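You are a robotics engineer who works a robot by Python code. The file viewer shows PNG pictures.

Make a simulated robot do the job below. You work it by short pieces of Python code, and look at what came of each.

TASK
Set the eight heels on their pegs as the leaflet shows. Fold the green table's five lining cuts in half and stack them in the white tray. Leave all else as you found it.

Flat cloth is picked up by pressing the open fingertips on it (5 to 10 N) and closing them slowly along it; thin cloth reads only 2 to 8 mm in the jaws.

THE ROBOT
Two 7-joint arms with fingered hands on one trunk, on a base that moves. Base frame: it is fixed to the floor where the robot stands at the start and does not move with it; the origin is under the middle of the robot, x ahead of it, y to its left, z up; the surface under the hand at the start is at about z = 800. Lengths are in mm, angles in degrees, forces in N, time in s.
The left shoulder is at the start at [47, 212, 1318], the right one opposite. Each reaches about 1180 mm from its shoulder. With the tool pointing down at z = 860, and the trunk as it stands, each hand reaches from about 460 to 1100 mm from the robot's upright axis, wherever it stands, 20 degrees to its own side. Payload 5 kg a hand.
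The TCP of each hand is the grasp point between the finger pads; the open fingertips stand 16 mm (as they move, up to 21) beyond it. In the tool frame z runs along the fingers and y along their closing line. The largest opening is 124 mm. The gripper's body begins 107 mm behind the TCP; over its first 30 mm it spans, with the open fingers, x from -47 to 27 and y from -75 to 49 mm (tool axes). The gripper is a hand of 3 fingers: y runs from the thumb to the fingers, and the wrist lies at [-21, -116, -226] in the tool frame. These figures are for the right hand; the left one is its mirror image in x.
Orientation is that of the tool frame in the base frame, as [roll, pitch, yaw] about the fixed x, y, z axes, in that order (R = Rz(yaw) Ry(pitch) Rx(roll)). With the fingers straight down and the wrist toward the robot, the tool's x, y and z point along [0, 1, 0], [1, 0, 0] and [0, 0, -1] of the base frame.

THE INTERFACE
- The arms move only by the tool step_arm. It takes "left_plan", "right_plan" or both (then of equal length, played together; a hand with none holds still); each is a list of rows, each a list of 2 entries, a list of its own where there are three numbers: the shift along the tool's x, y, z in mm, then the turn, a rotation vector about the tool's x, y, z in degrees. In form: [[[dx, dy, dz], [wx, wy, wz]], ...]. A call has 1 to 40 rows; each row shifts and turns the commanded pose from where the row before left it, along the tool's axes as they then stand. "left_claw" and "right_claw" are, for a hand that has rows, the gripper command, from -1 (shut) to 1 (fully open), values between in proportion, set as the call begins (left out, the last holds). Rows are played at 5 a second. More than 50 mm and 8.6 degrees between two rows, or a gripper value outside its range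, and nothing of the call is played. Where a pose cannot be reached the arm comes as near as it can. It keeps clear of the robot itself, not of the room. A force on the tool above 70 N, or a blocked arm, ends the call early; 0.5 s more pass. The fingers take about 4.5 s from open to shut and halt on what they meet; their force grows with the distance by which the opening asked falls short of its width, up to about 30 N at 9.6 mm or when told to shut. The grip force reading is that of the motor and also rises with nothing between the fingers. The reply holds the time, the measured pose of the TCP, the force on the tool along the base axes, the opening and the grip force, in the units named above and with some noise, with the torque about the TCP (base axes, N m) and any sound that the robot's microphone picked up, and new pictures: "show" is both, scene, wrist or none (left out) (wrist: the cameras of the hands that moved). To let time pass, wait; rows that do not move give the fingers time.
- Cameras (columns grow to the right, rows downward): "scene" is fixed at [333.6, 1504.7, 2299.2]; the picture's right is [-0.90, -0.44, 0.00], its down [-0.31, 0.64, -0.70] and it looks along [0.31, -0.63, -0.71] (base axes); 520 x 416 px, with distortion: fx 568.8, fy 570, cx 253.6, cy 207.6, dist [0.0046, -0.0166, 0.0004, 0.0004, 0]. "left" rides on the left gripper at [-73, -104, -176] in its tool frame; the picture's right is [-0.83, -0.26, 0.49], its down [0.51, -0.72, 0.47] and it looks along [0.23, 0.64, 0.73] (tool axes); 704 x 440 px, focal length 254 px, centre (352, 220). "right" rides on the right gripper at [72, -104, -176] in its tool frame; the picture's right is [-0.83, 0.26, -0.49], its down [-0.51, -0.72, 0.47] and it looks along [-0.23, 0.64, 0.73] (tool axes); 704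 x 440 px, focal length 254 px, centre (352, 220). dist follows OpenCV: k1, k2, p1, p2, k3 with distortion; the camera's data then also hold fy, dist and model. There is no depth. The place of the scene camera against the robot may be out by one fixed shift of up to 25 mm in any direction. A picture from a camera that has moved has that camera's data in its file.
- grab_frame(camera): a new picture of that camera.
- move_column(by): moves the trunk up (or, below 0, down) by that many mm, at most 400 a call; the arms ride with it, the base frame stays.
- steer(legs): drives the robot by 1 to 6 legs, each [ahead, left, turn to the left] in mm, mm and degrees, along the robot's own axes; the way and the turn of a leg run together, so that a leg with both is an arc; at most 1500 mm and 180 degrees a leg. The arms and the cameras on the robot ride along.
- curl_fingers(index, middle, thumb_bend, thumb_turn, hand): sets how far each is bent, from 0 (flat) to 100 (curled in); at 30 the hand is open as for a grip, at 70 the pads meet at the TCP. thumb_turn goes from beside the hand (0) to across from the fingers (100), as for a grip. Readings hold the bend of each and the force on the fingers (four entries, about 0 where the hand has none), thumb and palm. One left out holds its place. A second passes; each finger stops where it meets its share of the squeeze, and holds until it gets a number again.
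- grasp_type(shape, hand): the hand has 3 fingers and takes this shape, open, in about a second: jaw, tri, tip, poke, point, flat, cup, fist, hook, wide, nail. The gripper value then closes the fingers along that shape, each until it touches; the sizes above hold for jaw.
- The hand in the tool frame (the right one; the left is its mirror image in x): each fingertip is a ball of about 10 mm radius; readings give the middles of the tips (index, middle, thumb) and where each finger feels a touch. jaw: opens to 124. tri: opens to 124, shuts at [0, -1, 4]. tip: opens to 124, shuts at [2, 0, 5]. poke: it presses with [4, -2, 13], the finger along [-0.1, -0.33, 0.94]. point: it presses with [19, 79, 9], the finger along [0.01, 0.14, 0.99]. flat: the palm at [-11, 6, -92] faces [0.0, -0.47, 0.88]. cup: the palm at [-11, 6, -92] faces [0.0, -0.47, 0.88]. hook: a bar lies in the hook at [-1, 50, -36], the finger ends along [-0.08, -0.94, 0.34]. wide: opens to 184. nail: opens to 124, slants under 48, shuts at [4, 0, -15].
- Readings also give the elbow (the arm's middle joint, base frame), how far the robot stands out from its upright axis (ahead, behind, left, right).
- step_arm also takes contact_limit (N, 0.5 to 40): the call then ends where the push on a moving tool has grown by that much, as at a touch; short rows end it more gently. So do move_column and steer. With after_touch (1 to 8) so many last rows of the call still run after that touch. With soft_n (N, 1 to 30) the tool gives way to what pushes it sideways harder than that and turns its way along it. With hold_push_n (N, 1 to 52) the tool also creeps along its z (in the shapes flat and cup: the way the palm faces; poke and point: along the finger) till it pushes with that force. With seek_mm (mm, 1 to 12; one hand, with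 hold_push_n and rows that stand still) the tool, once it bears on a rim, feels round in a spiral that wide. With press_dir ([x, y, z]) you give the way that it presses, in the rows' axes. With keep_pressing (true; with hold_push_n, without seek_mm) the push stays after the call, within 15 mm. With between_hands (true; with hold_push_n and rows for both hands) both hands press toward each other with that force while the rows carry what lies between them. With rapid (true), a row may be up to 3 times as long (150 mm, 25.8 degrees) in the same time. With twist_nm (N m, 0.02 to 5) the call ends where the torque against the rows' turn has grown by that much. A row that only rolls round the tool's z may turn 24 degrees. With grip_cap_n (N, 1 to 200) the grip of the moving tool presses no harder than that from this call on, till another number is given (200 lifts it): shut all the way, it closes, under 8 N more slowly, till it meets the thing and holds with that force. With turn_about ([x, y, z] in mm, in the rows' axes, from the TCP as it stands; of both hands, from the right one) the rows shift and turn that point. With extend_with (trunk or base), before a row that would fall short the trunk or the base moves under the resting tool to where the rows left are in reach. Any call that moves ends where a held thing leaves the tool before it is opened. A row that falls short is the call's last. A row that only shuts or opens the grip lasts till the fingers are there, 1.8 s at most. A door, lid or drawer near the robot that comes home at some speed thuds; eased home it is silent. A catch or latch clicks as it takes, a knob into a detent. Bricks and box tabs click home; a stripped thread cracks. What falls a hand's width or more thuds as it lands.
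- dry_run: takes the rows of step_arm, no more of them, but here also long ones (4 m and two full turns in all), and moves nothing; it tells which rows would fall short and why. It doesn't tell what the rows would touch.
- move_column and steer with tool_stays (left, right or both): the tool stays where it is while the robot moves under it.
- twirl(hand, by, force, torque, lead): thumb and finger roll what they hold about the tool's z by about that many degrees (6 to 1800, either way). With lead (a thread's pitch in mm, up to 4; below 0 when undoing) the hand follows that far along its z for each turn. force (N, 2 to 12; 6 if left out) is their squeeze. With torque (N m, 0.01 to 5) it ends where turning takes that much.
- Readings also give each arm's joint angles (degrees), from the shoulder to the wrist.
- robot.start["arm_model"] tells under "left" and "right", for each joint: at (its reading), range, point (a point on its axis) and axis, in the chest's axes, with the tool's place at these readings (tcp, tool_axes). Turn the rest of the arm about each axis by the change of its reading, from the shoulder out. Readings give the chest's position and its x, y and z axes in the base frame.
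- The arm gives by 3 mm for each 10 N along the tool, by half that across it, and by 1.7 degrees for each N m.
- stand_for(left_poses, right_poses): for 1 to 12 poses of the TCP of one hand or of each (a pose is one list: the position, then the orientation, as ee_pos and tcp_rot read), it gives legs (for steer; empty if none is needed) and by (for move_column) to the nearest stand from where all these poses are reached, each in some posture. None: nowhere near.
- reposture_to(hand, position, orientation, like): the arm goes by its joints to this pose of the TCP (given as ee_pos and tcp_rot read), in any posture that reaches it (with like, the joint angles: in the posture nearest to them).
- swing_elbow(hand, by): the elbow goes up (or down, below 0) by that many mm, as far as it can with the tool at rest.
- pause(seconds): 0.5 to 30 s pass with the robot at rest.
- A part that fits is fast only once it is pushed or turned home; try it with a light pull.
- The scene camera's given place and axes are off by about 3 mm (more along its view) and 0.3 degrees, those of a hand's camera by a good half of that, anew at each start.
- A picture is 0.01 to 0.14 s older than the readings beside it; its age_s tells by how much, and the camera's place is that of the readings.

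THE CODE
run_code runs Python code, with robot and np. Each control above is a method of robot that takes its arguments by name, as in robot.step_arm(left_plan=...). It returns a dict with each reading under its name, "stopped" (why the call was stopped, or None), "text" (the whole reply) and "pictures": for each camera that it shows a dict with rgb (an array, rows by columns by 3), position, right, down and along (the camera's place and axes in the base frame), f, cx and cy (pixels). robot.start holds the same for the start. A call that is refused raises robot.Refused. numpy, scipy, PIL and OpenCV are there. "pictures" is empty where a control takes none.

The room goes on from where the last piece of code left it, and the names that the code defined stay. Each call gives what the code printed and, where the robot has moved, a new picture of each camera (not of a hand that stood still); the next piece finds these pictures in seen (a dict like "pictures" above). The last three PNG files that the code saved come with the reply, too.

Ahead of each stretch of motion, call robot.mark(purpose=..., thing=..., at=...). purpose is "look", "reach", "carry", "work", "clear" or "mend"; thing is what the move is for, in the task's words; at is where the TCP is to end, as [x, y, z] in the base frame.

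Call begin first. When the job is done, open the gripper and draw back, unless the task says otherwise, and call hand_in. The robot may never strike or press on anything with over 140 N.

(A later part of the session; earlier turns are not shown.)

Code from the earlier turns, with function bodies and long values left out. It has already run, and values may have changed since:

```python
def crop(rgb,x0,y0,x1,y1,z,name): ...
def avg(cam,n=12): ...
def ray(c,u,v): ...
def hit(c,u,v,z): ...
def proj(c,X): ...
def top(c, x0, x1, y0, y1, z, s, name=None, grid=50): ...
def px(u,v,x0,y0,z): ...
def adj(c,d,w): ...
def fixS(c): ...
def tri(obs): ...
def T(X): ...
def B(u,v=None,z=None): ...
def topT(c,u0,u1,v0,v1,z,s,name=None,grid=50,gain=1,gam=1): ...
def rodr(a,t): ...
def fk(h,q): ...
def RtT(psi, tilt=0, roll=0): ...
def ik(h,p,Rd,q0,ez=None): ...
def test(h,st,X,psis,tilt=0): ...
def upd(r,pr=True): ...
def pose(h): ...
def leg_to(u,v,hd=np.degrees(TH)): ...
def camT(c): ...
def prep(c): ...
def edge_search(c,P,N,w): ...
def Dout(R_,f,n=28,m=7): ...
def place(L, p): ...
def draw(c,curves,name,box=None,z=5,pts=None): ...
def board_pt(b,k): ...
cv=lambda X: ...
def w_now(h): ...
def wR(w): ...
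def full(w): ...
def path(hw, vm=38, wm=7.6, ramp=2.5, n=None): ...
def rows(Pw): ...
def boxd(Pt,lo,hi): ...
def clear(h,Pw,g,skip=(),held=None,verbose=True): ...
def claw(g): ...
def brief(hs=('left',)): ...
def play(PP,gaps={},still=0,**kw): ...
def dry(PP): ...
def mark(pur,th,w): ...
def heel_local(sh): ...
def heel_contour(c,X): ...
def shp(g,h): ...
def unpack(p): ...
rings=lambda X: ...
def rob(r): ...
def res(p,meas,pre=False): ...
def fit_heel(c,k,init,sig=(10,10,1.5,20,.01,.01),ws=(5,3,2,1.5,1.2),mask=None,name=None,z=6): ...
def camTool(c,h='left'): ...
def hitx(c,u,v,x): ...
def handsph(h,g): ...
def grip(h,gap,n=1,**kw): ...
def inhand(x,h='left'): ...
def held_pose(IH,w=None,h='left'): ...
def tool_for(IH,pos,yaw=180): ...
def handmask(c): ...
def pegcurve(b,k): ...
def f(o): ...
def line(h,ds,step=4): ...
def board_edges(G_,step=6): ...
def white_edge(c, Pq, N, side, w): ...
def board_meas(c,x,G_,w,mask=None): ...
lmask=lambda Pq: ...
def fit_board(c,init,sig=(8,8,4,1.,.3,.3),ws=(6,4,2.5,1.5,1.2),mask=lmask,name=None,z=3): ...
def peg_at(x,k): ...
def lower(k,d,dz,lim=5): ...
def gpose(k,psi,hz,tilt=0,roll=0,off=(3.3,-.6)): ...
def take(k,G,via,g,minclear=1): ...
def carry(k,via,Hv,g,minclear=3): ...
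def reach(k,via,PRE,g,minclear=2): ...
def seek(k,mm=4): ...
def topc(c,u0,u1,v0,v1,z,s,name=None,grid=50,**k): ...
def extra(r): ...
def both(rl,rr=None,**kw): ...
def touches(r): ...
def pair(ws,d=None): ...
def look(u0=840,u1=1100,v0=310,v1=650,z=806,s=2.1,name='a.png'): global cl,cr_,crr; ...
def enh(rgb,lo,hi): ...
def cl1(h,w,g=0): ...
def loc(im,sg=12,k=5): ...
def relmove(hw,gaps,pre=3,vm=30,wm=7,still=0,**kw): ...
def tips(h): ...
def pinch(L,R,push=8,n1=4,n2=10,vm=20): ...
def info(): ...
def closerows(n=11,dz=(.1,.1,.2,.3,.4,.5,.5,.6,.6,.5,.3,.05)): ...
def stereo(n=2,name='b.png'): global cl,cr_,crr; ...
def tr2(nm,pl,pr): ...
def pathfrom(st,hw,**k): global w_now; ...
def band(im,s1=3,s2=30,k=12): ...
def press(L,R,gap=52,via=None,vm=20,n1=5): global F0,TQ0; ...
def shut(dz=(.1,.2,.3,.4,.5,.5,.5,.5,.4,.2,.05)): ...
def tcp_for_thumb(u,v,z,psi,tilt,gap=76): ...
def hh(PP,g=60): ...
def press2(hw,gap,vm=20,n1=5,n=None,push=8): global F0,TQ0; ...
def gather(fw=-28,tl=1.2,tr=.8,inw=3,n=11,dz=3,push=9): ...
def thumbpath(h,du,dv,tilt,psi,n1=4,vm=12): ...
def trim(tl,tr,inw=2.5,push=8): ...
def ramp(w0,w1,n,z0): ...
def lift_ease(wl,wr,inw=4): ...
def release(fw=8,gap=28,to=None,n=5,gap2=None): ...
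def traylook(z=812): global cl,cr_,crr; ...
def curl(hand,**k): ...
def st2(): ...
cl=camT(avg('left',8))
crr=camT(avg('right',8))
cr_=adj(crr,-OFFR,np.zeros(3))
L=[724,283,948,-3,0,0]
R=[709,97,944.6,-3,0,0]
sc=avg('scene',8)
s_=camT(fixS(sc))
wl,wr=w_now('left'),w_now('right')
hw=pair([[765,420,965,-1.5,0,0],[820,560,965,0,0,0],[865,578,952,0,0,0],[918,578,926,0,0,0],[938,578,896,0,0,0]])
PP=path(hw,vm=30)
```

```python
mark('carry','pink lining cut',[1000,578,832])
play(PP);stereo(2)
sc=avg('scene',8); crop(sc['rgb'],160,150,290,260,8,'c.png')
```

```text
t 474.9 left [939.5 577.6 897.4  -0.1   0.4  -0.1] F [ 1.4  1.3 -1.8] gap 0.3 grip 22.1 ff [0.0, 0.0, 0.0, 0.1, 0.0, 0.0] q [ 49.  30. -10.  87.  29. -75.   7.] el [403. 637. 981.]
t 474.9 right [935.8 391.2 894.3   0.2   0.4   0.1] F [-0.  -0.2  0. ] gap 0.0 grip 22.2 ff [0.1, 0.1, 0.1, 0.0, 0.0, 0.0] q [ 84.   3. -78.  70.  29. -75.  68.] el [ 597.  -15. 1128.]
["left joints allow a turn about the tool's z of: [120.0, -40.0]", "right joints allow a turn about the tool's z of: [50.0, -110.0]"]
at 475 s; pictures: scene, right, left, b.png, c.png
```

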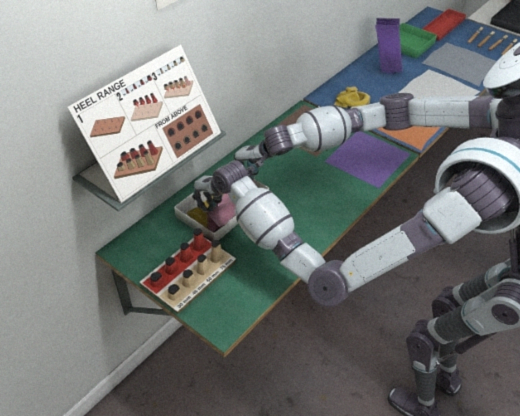

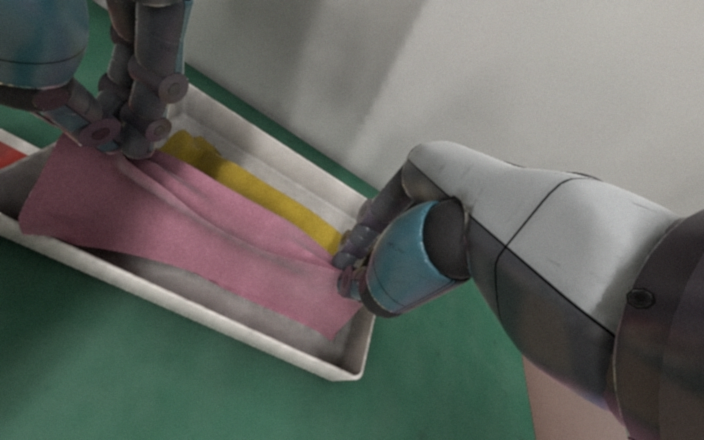

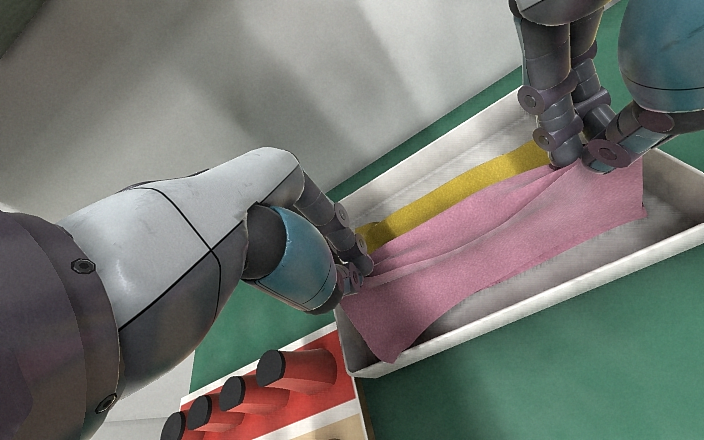

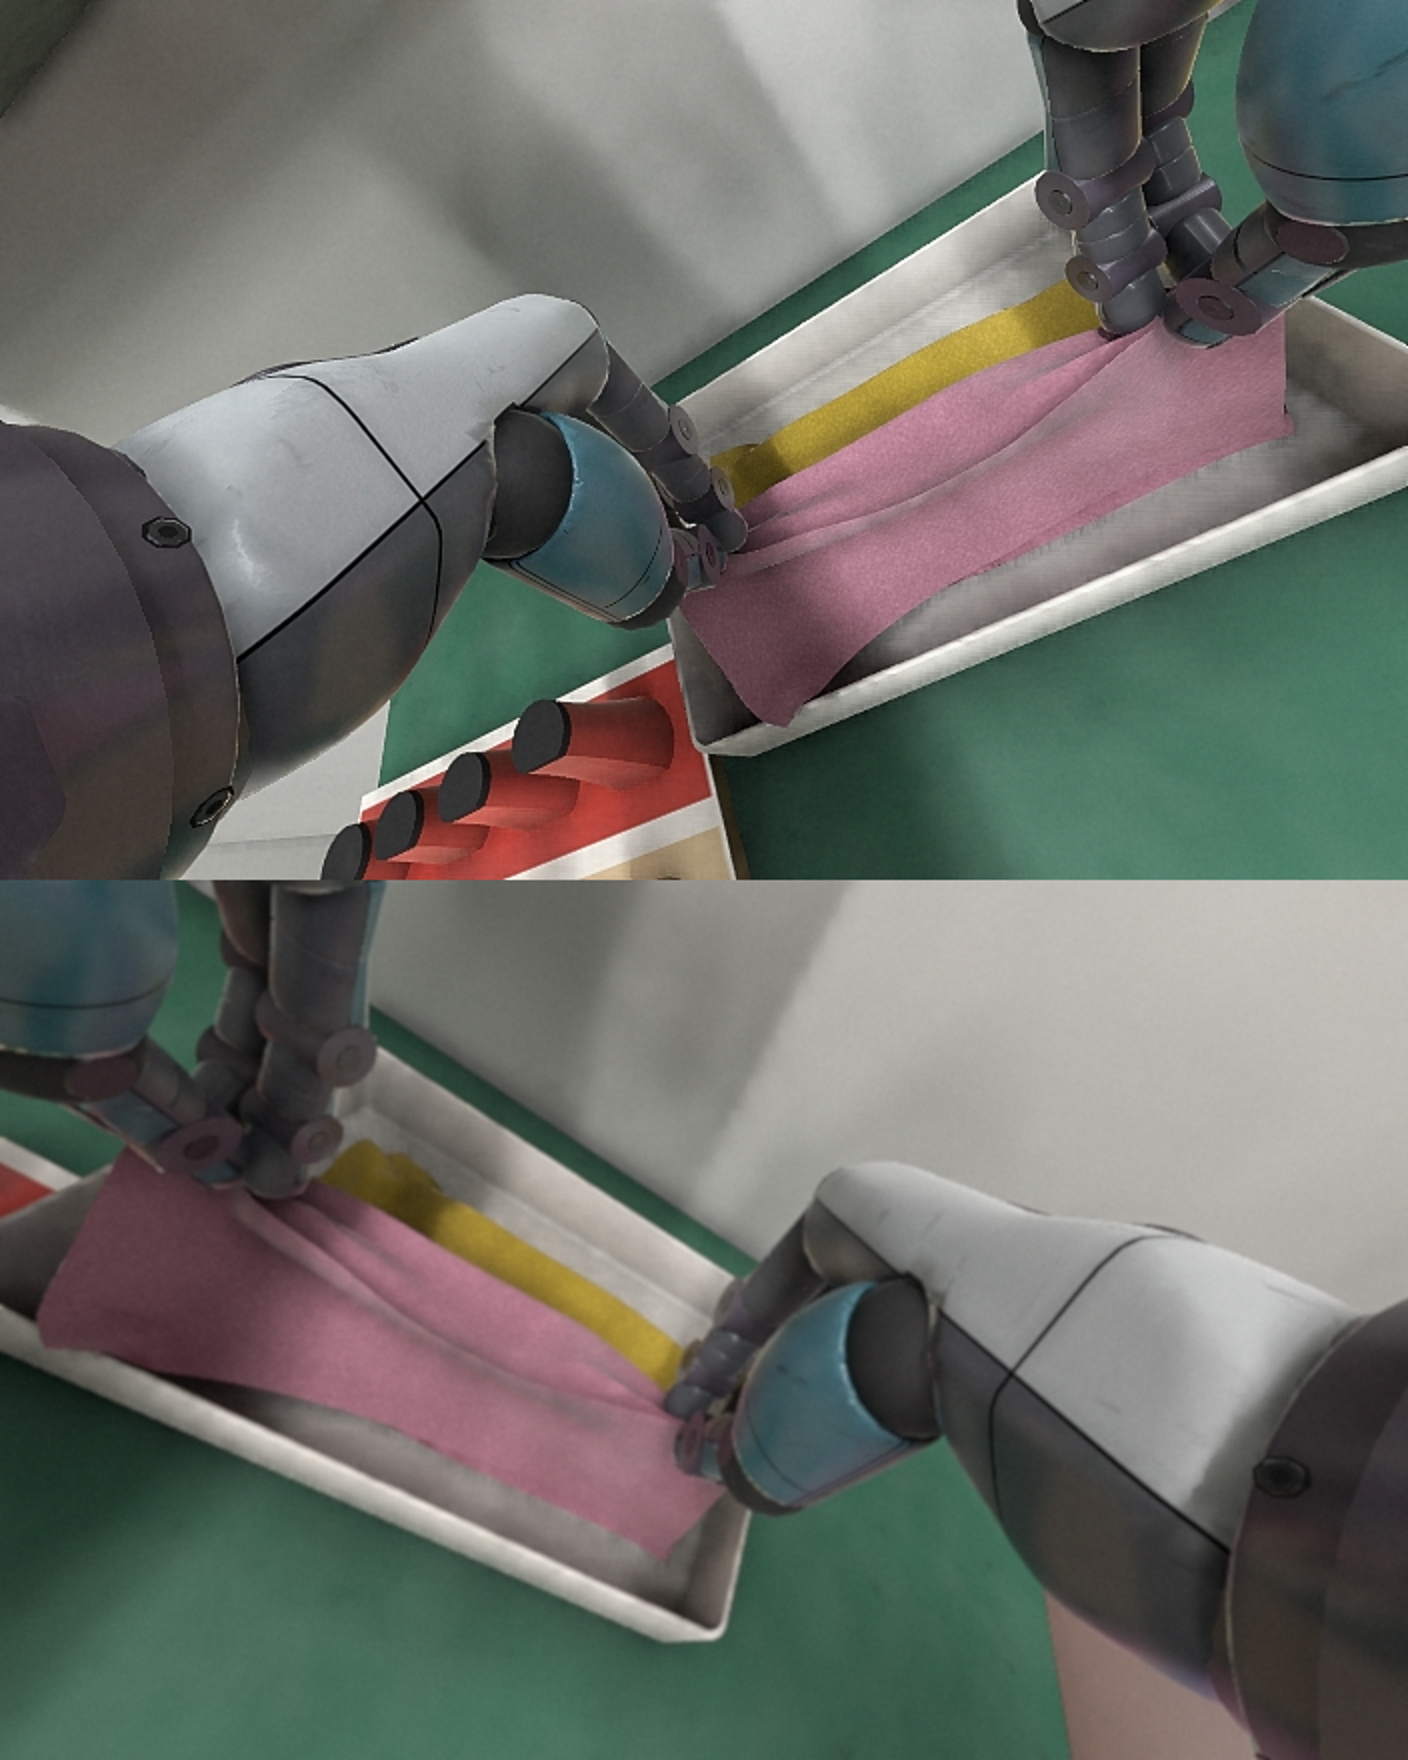

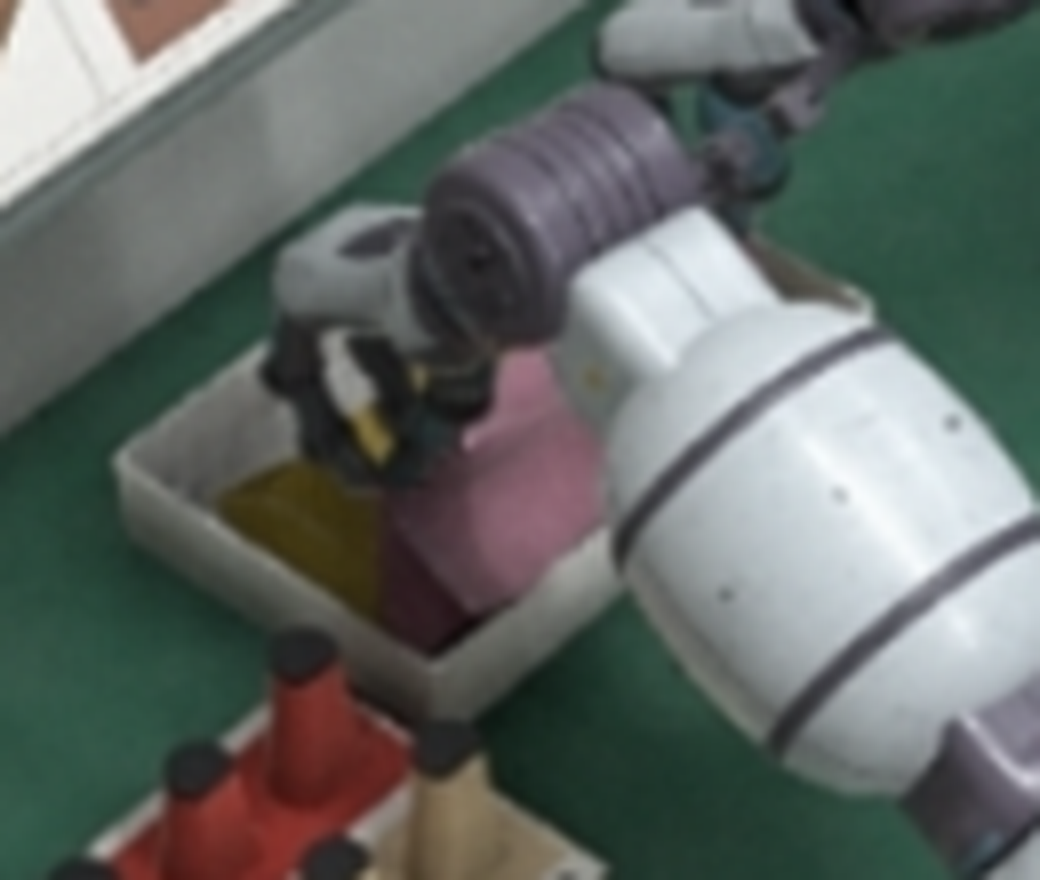

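```python
hw=pair([[972,578,862,0,0,0],[1002,578,834,0,0,0]])
PP=path(hw,vm=14)
for h in PP: clear(h,PP[h],0)
play(PP);traylook(815);stereo(2)
```

```text
left 9 rows; ik err 0.0; q [ 55.  26. -13.  70.  28. -66.   3.] hand-table 18@9; hand-tray 20@9;
right 9 rows; ik err 0.0; q [ 83.  -4. -79.  50.  30. -63.  62.] hand-table 15@9; hand-tray 21@9;
t 477.2 left [1001.7  578.3  834.2   -0.1    0.     0.3] F [ 1.4  1.4 -1.6] gap 0.3 grip 22.0 ff [0.0, 0.0, 0.0, 0.1, 0.0, 0.1] q [ 55.  26. -13.  70.  27. -66.   3.] el [448. 602. 993.]
t 477.2 right [998.9 391.3 829.8  -0.4  -0.   -0.2] F [-0.6 -0.2  0.4] gap 0.0 grip 22.2 ff [0.1, 0.0, 0.0, 0.0, 0.0, 0.1] q [ 85.  -4. -82.  49.  33. -62.  64.] el [ 596.   45. 1135.]
["left joints allow a turn about the tool's z of: [70.0, -40.0]", "right joints allow a turn about the tool's z of: [40.0, -70.0]"]
at 477 s; pictures: scene, right, left, a.png, b.png
```

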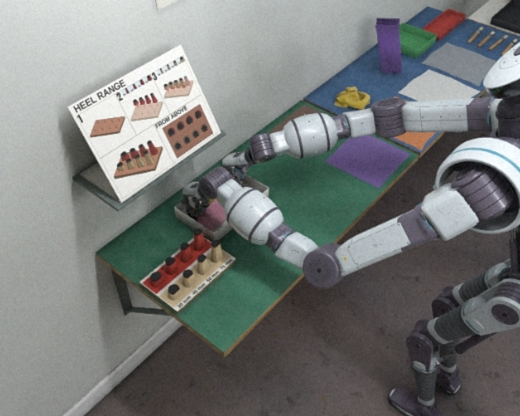

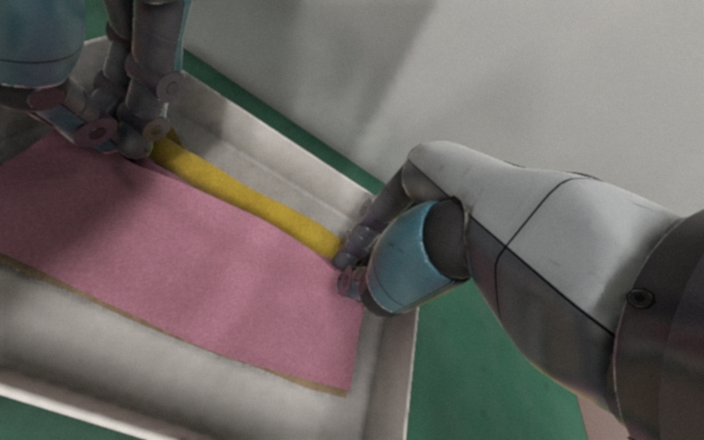

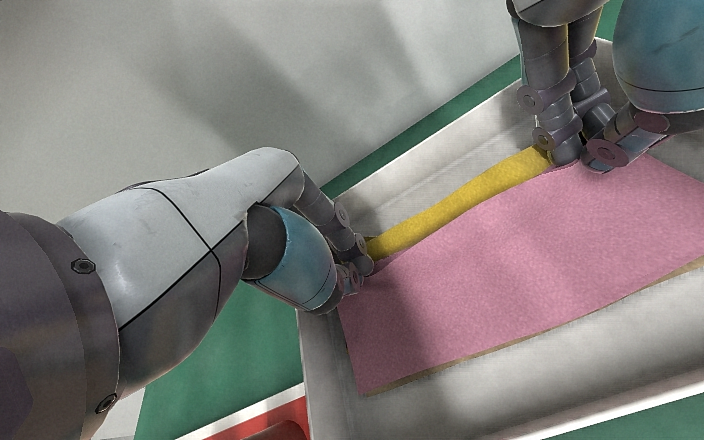

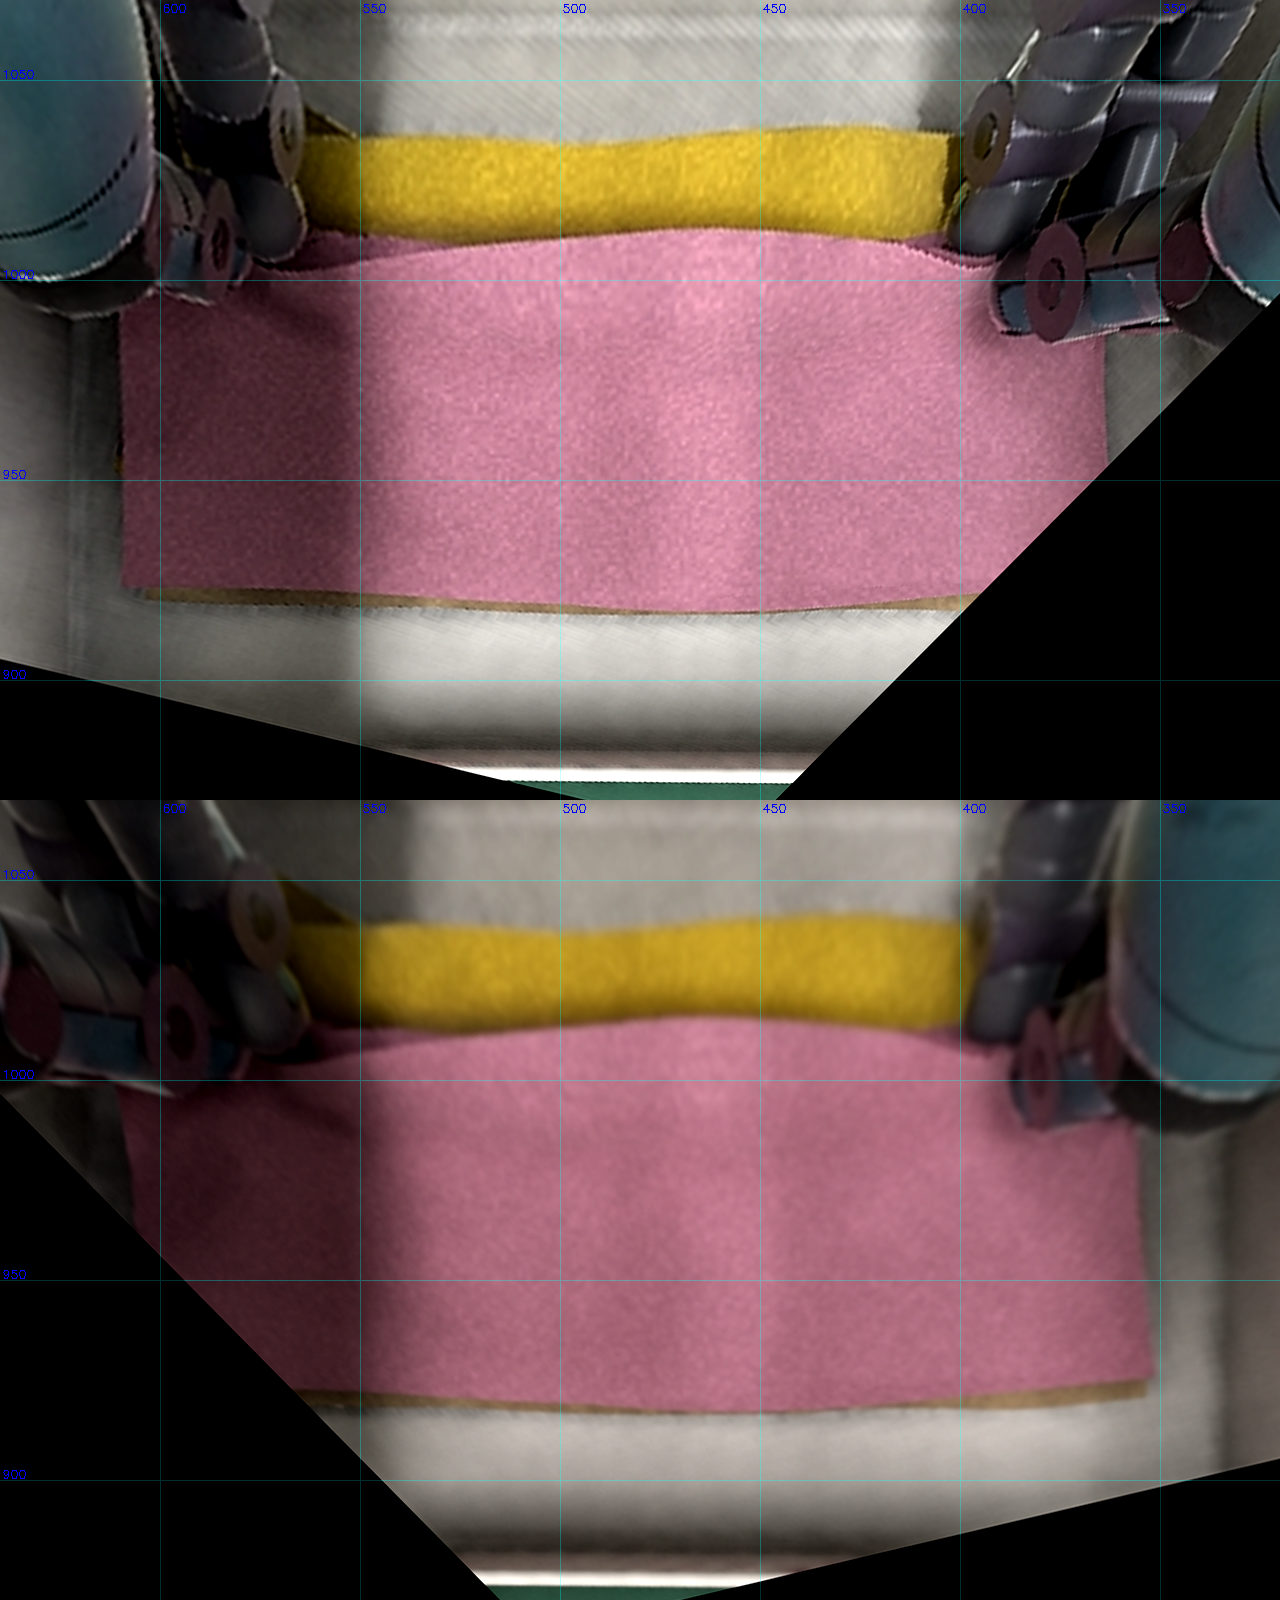

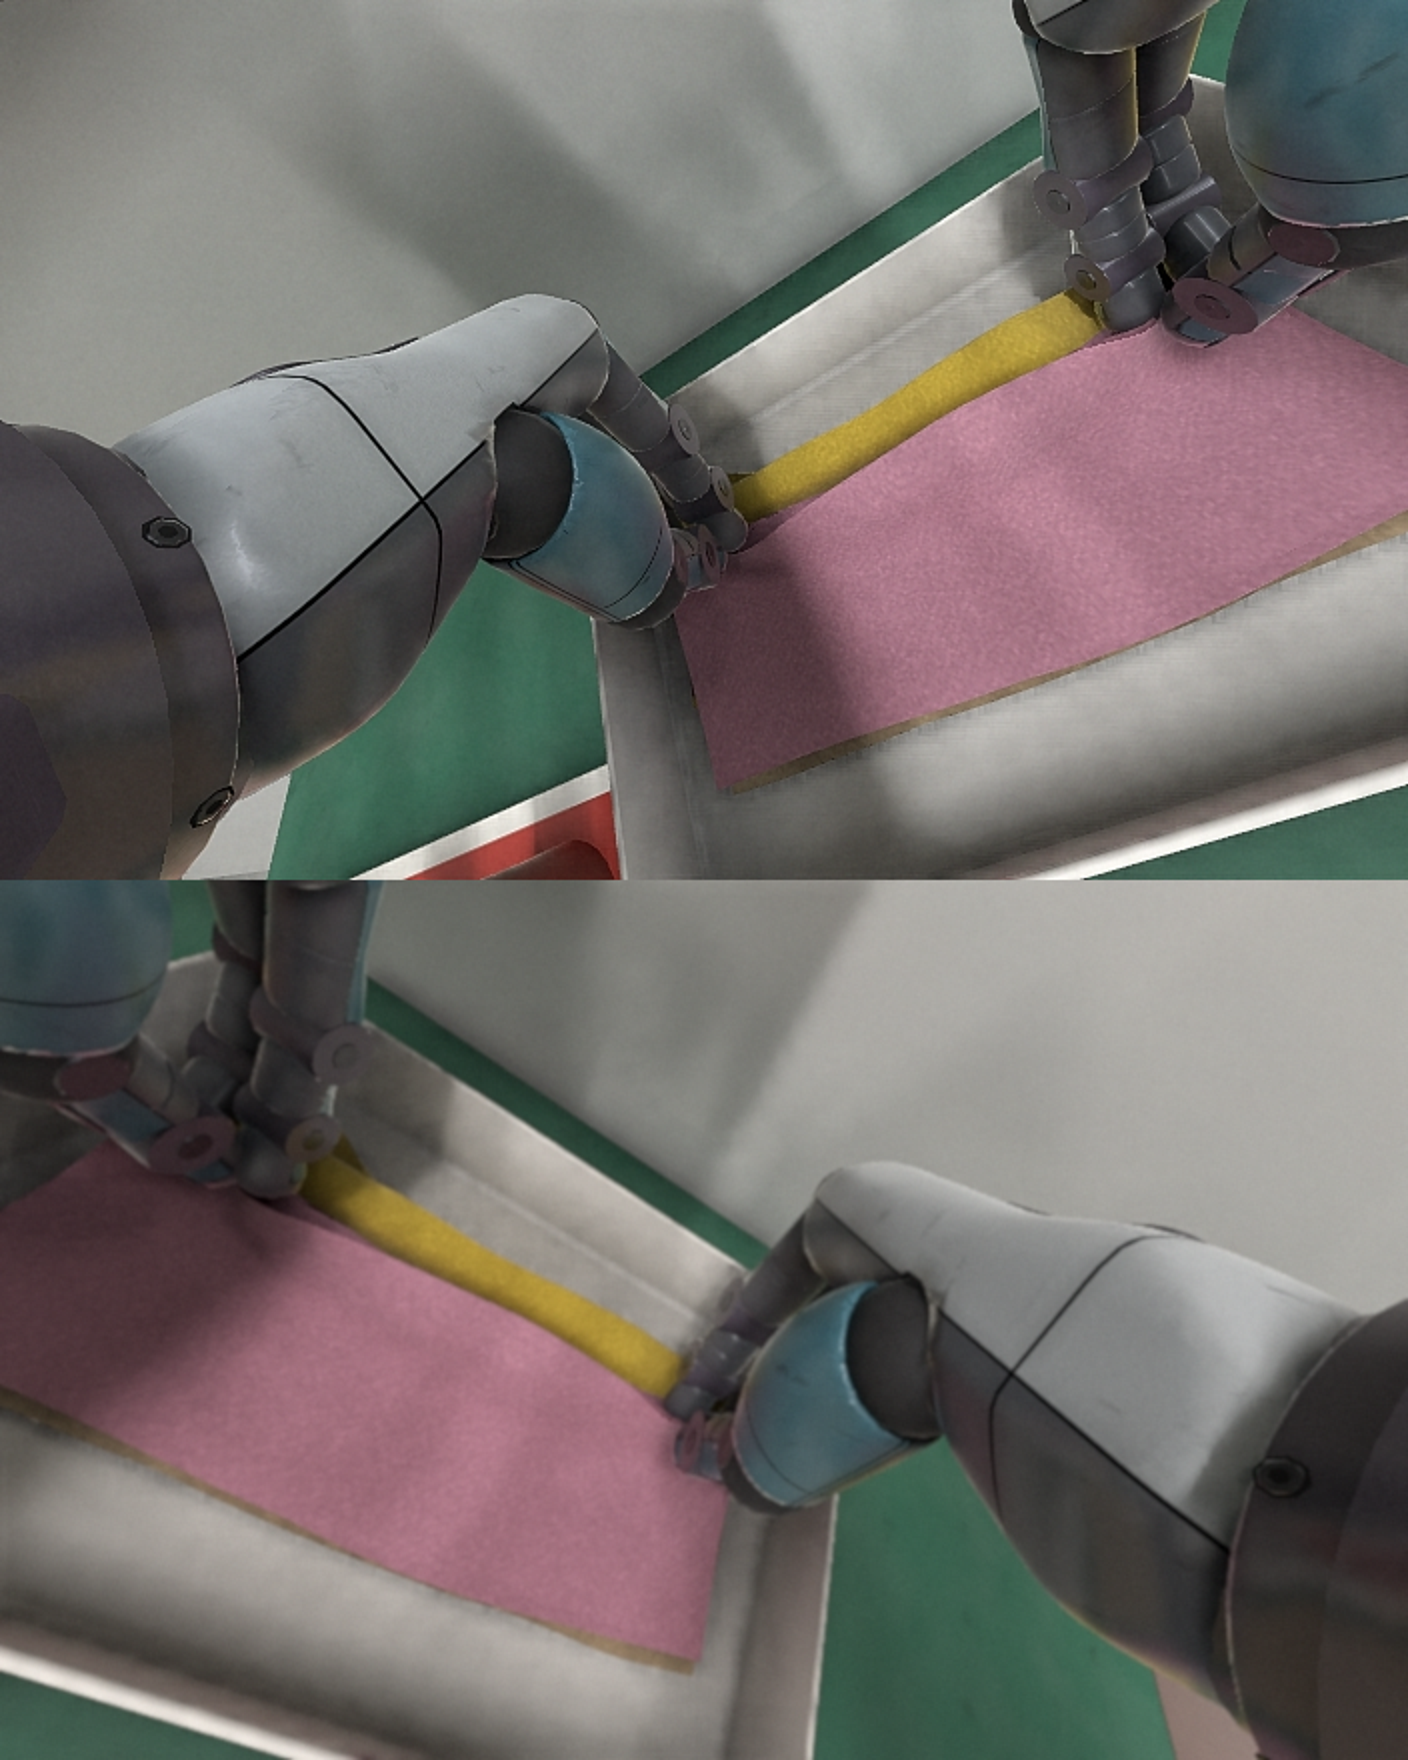

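```python
wl,wr=w_now('left'),w_now('right')
mark('clear','pink lining cut',[1005,578,880])
A=np.array([wl+np.array([10,0,0,0,3,0])*i/6 for i in range(7)]);Bq=np.array([wr+np.array([10,0,0,0,3,0])*i/6 for i in range(7)])
PP={'left':A,'right':Bq}
for h in PP: clear(h,PP[h],32)
play(PP,gaps={'left':32,'right':32},still=0,grip_cap_n=200);info();traylook(815)
```

```text
left 6 rows; ik err 0.0; q [ 55.  26. -13.  69.  27. -62.   3.] hand-tray 5@6; hand-table 17@6;
right 6 rows; ik err 0.0; q [ 85.  -4. -83.  49.  30. -60.  66.] hand-tray 5@6; hand-table 12@6;
t 478.9 left [1011.8  578.   833.8   -0.1    2.8   -0.1] F [ 1.5  1.  -1.8] gap 31.6 grip 0.1 ff [0.0, 0.0, 0.0, 0.1, 0.0, 0.0] q [ 55.  26. -13.  69.  27. -62.   2.] el [447. 600. 991.]
t 478.9 right [1008.3  391.7  830.    -0.4    2.6   -0.2] F [ 0.1 -0.4  0.4] gap 32.8 grip 0.1 ff [0.1, 0.1, 0.1, 0.1, 0.0, 0.0] q [ 85.  -4. -83.  49.  30. -60.  66.] el [ 595.   46. 1134.]
["left joints allow a turn about the tool's z of: [70.0, -40.0]", "right joints allow a turn about the tool's z of: [40.0, -70.0]"]
left tips [[-9.2, 25.0, 4.8], [16.4, 26.4, 5.5], [0.2, -26.9, 3.3]] torque [-0.2   0.08 -0.13]
right tips [[9.1, 25.4, 4.5], [-15.4, 26.0, 5.0], [0.3, -26.9, 2.9]] torque [0.05 0.05 0.05]
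at 479 s; pictures: scene, right, left, a.png
```

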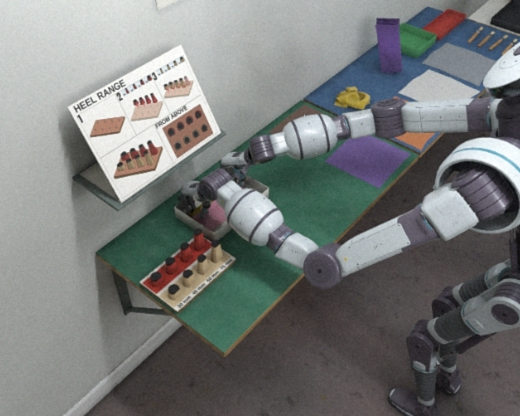

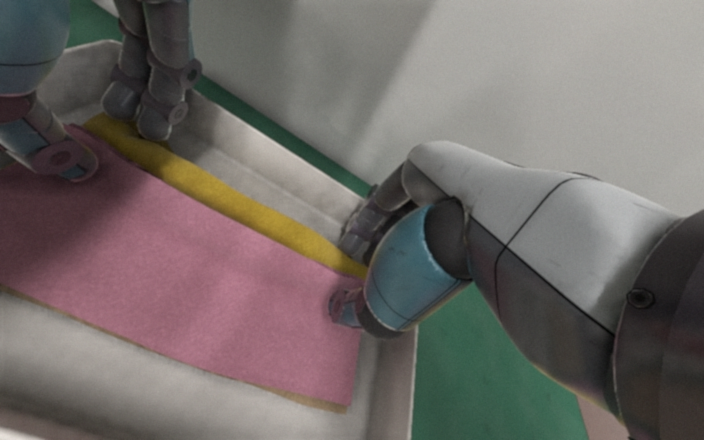

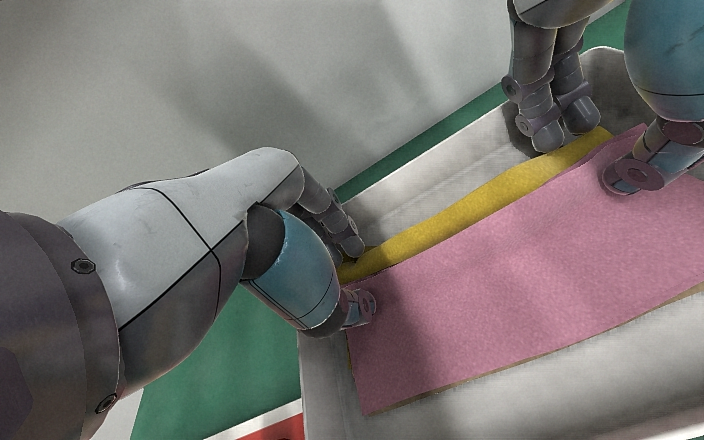

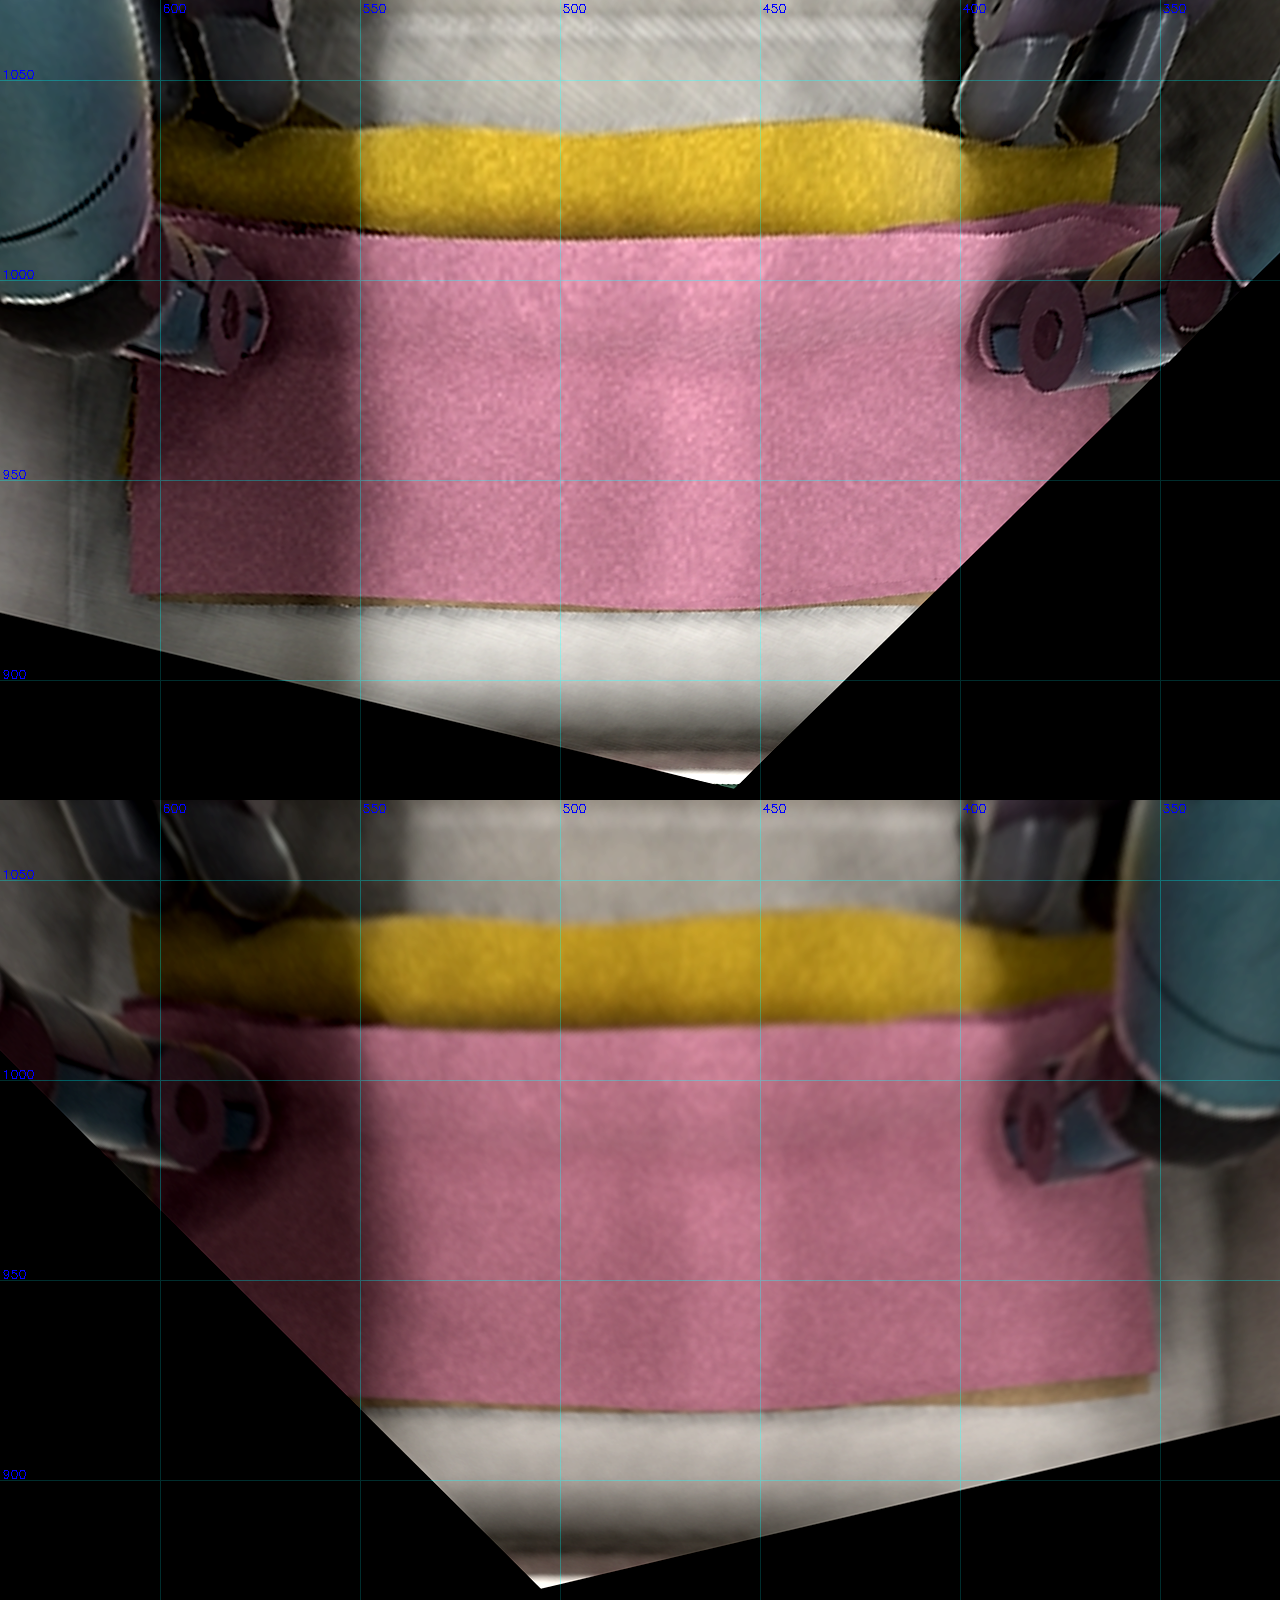

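```python
wl,wr=w_now('left'),w_now('right')
L=[986,574,829,0,3.6,0];R=[985,393,826.6,0,3.6,0]
mark('mend','pink lining cut',[986,574,821])
PP=path({'left':[wl+[-2,0,14,0,0,0],[996,576,853,0,3,0]],'right':[wr+[-2,0,14,0,0,0],[994,392,850,0,3,0]]},vm=14)
play(PP)
cl0=camT(avg('left',4));cr0=camT(avg('right',4))
PP=path({'left':[[987,574,850,0,3.4,0],L[:2]+[842]+L[3:]],'right':[[986,393,847,0,3.4,0],R[:2]+[839]+R[3:]]},n=6)
play(PP,gaps={'left':66,'right':66},still=1);info()
traylook(815)
crop(enh(cl['rgb'],20,200),310,80,704,420,4,'b.png');crop(enh(crr['rgb'],20,200),0,60,400,420,4,'c.png')
```

```text
t 480.3 left [995.8 576.1 852.6  -0.1   3.3   0.3] F [ 1.2  1.3 -1.9] gap 31.6 grip 0.1 ff [0.1, 0.0, 0.0, 0.1, 0.1, 0.0] q [ 53.  27. -12.  75.  27. -65.   4.] el [433. 610. 985.]
t 480.3 right [994.  391.8 849.4   0.1   3.2   0.1] F [ 0.1 -0.4  0.3] gap 32.8 grip 0.1 ff [0.0, 0.0, 0.0, 0.1, 0.0, 0.0] q [ 85.  -1. -82.  56.  29. -64.  68.] el [ 598.   24. 1135.]
["left joints allow a turn about the tool's z of: [80.0, -40.0]", "right joints allow a turn about the tool's z of: [50.0, -80.0]"]
t 481.7 left [986.2 574.  842.3   0.2   3.5  -0.2] F [ 1.5  1.2 -1.6] gap 63.5 grip 0.1 ff [0.0, 0.0, 0.1, 0.0, 0.1, 0.0] q [ 51.  27. -12.  76.  27. -64.   5.] el [421. 611. 977.]
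t 481.7 right [985.4 393.3 839.3   0.2   3.5  -0.2] F [ 0.  -0.4  0.3] gap 63.8 grip 0.1 ff [0.0, 0.0, 0.0, 0.1, 0.0, 0.1] q [ 85.  -1. -84.  57.  29. -64.  69.] el [ 596.   21. 1131.]
["left joints allow a turn about the tool's z of: [90.0, -40.0]", "right joints allow a turn about the tool's z of: [40.0, -90.0]"]
left tips [[-8.8, 41.4, 4.7], [15.0, 41.8, 4.8], [0.1, -44.0, 3.0]] torque [-0.21  0.11 -0.15]
right tips [[8.8, 42.6, 4.5], [-16.3, 42.0, 5.2], [-0.3, -43.7, 4.2]] torque [0.07 0.05 0.05]
at 482 s; pictures: scene, right, left, a.png, b.png, c.png
```

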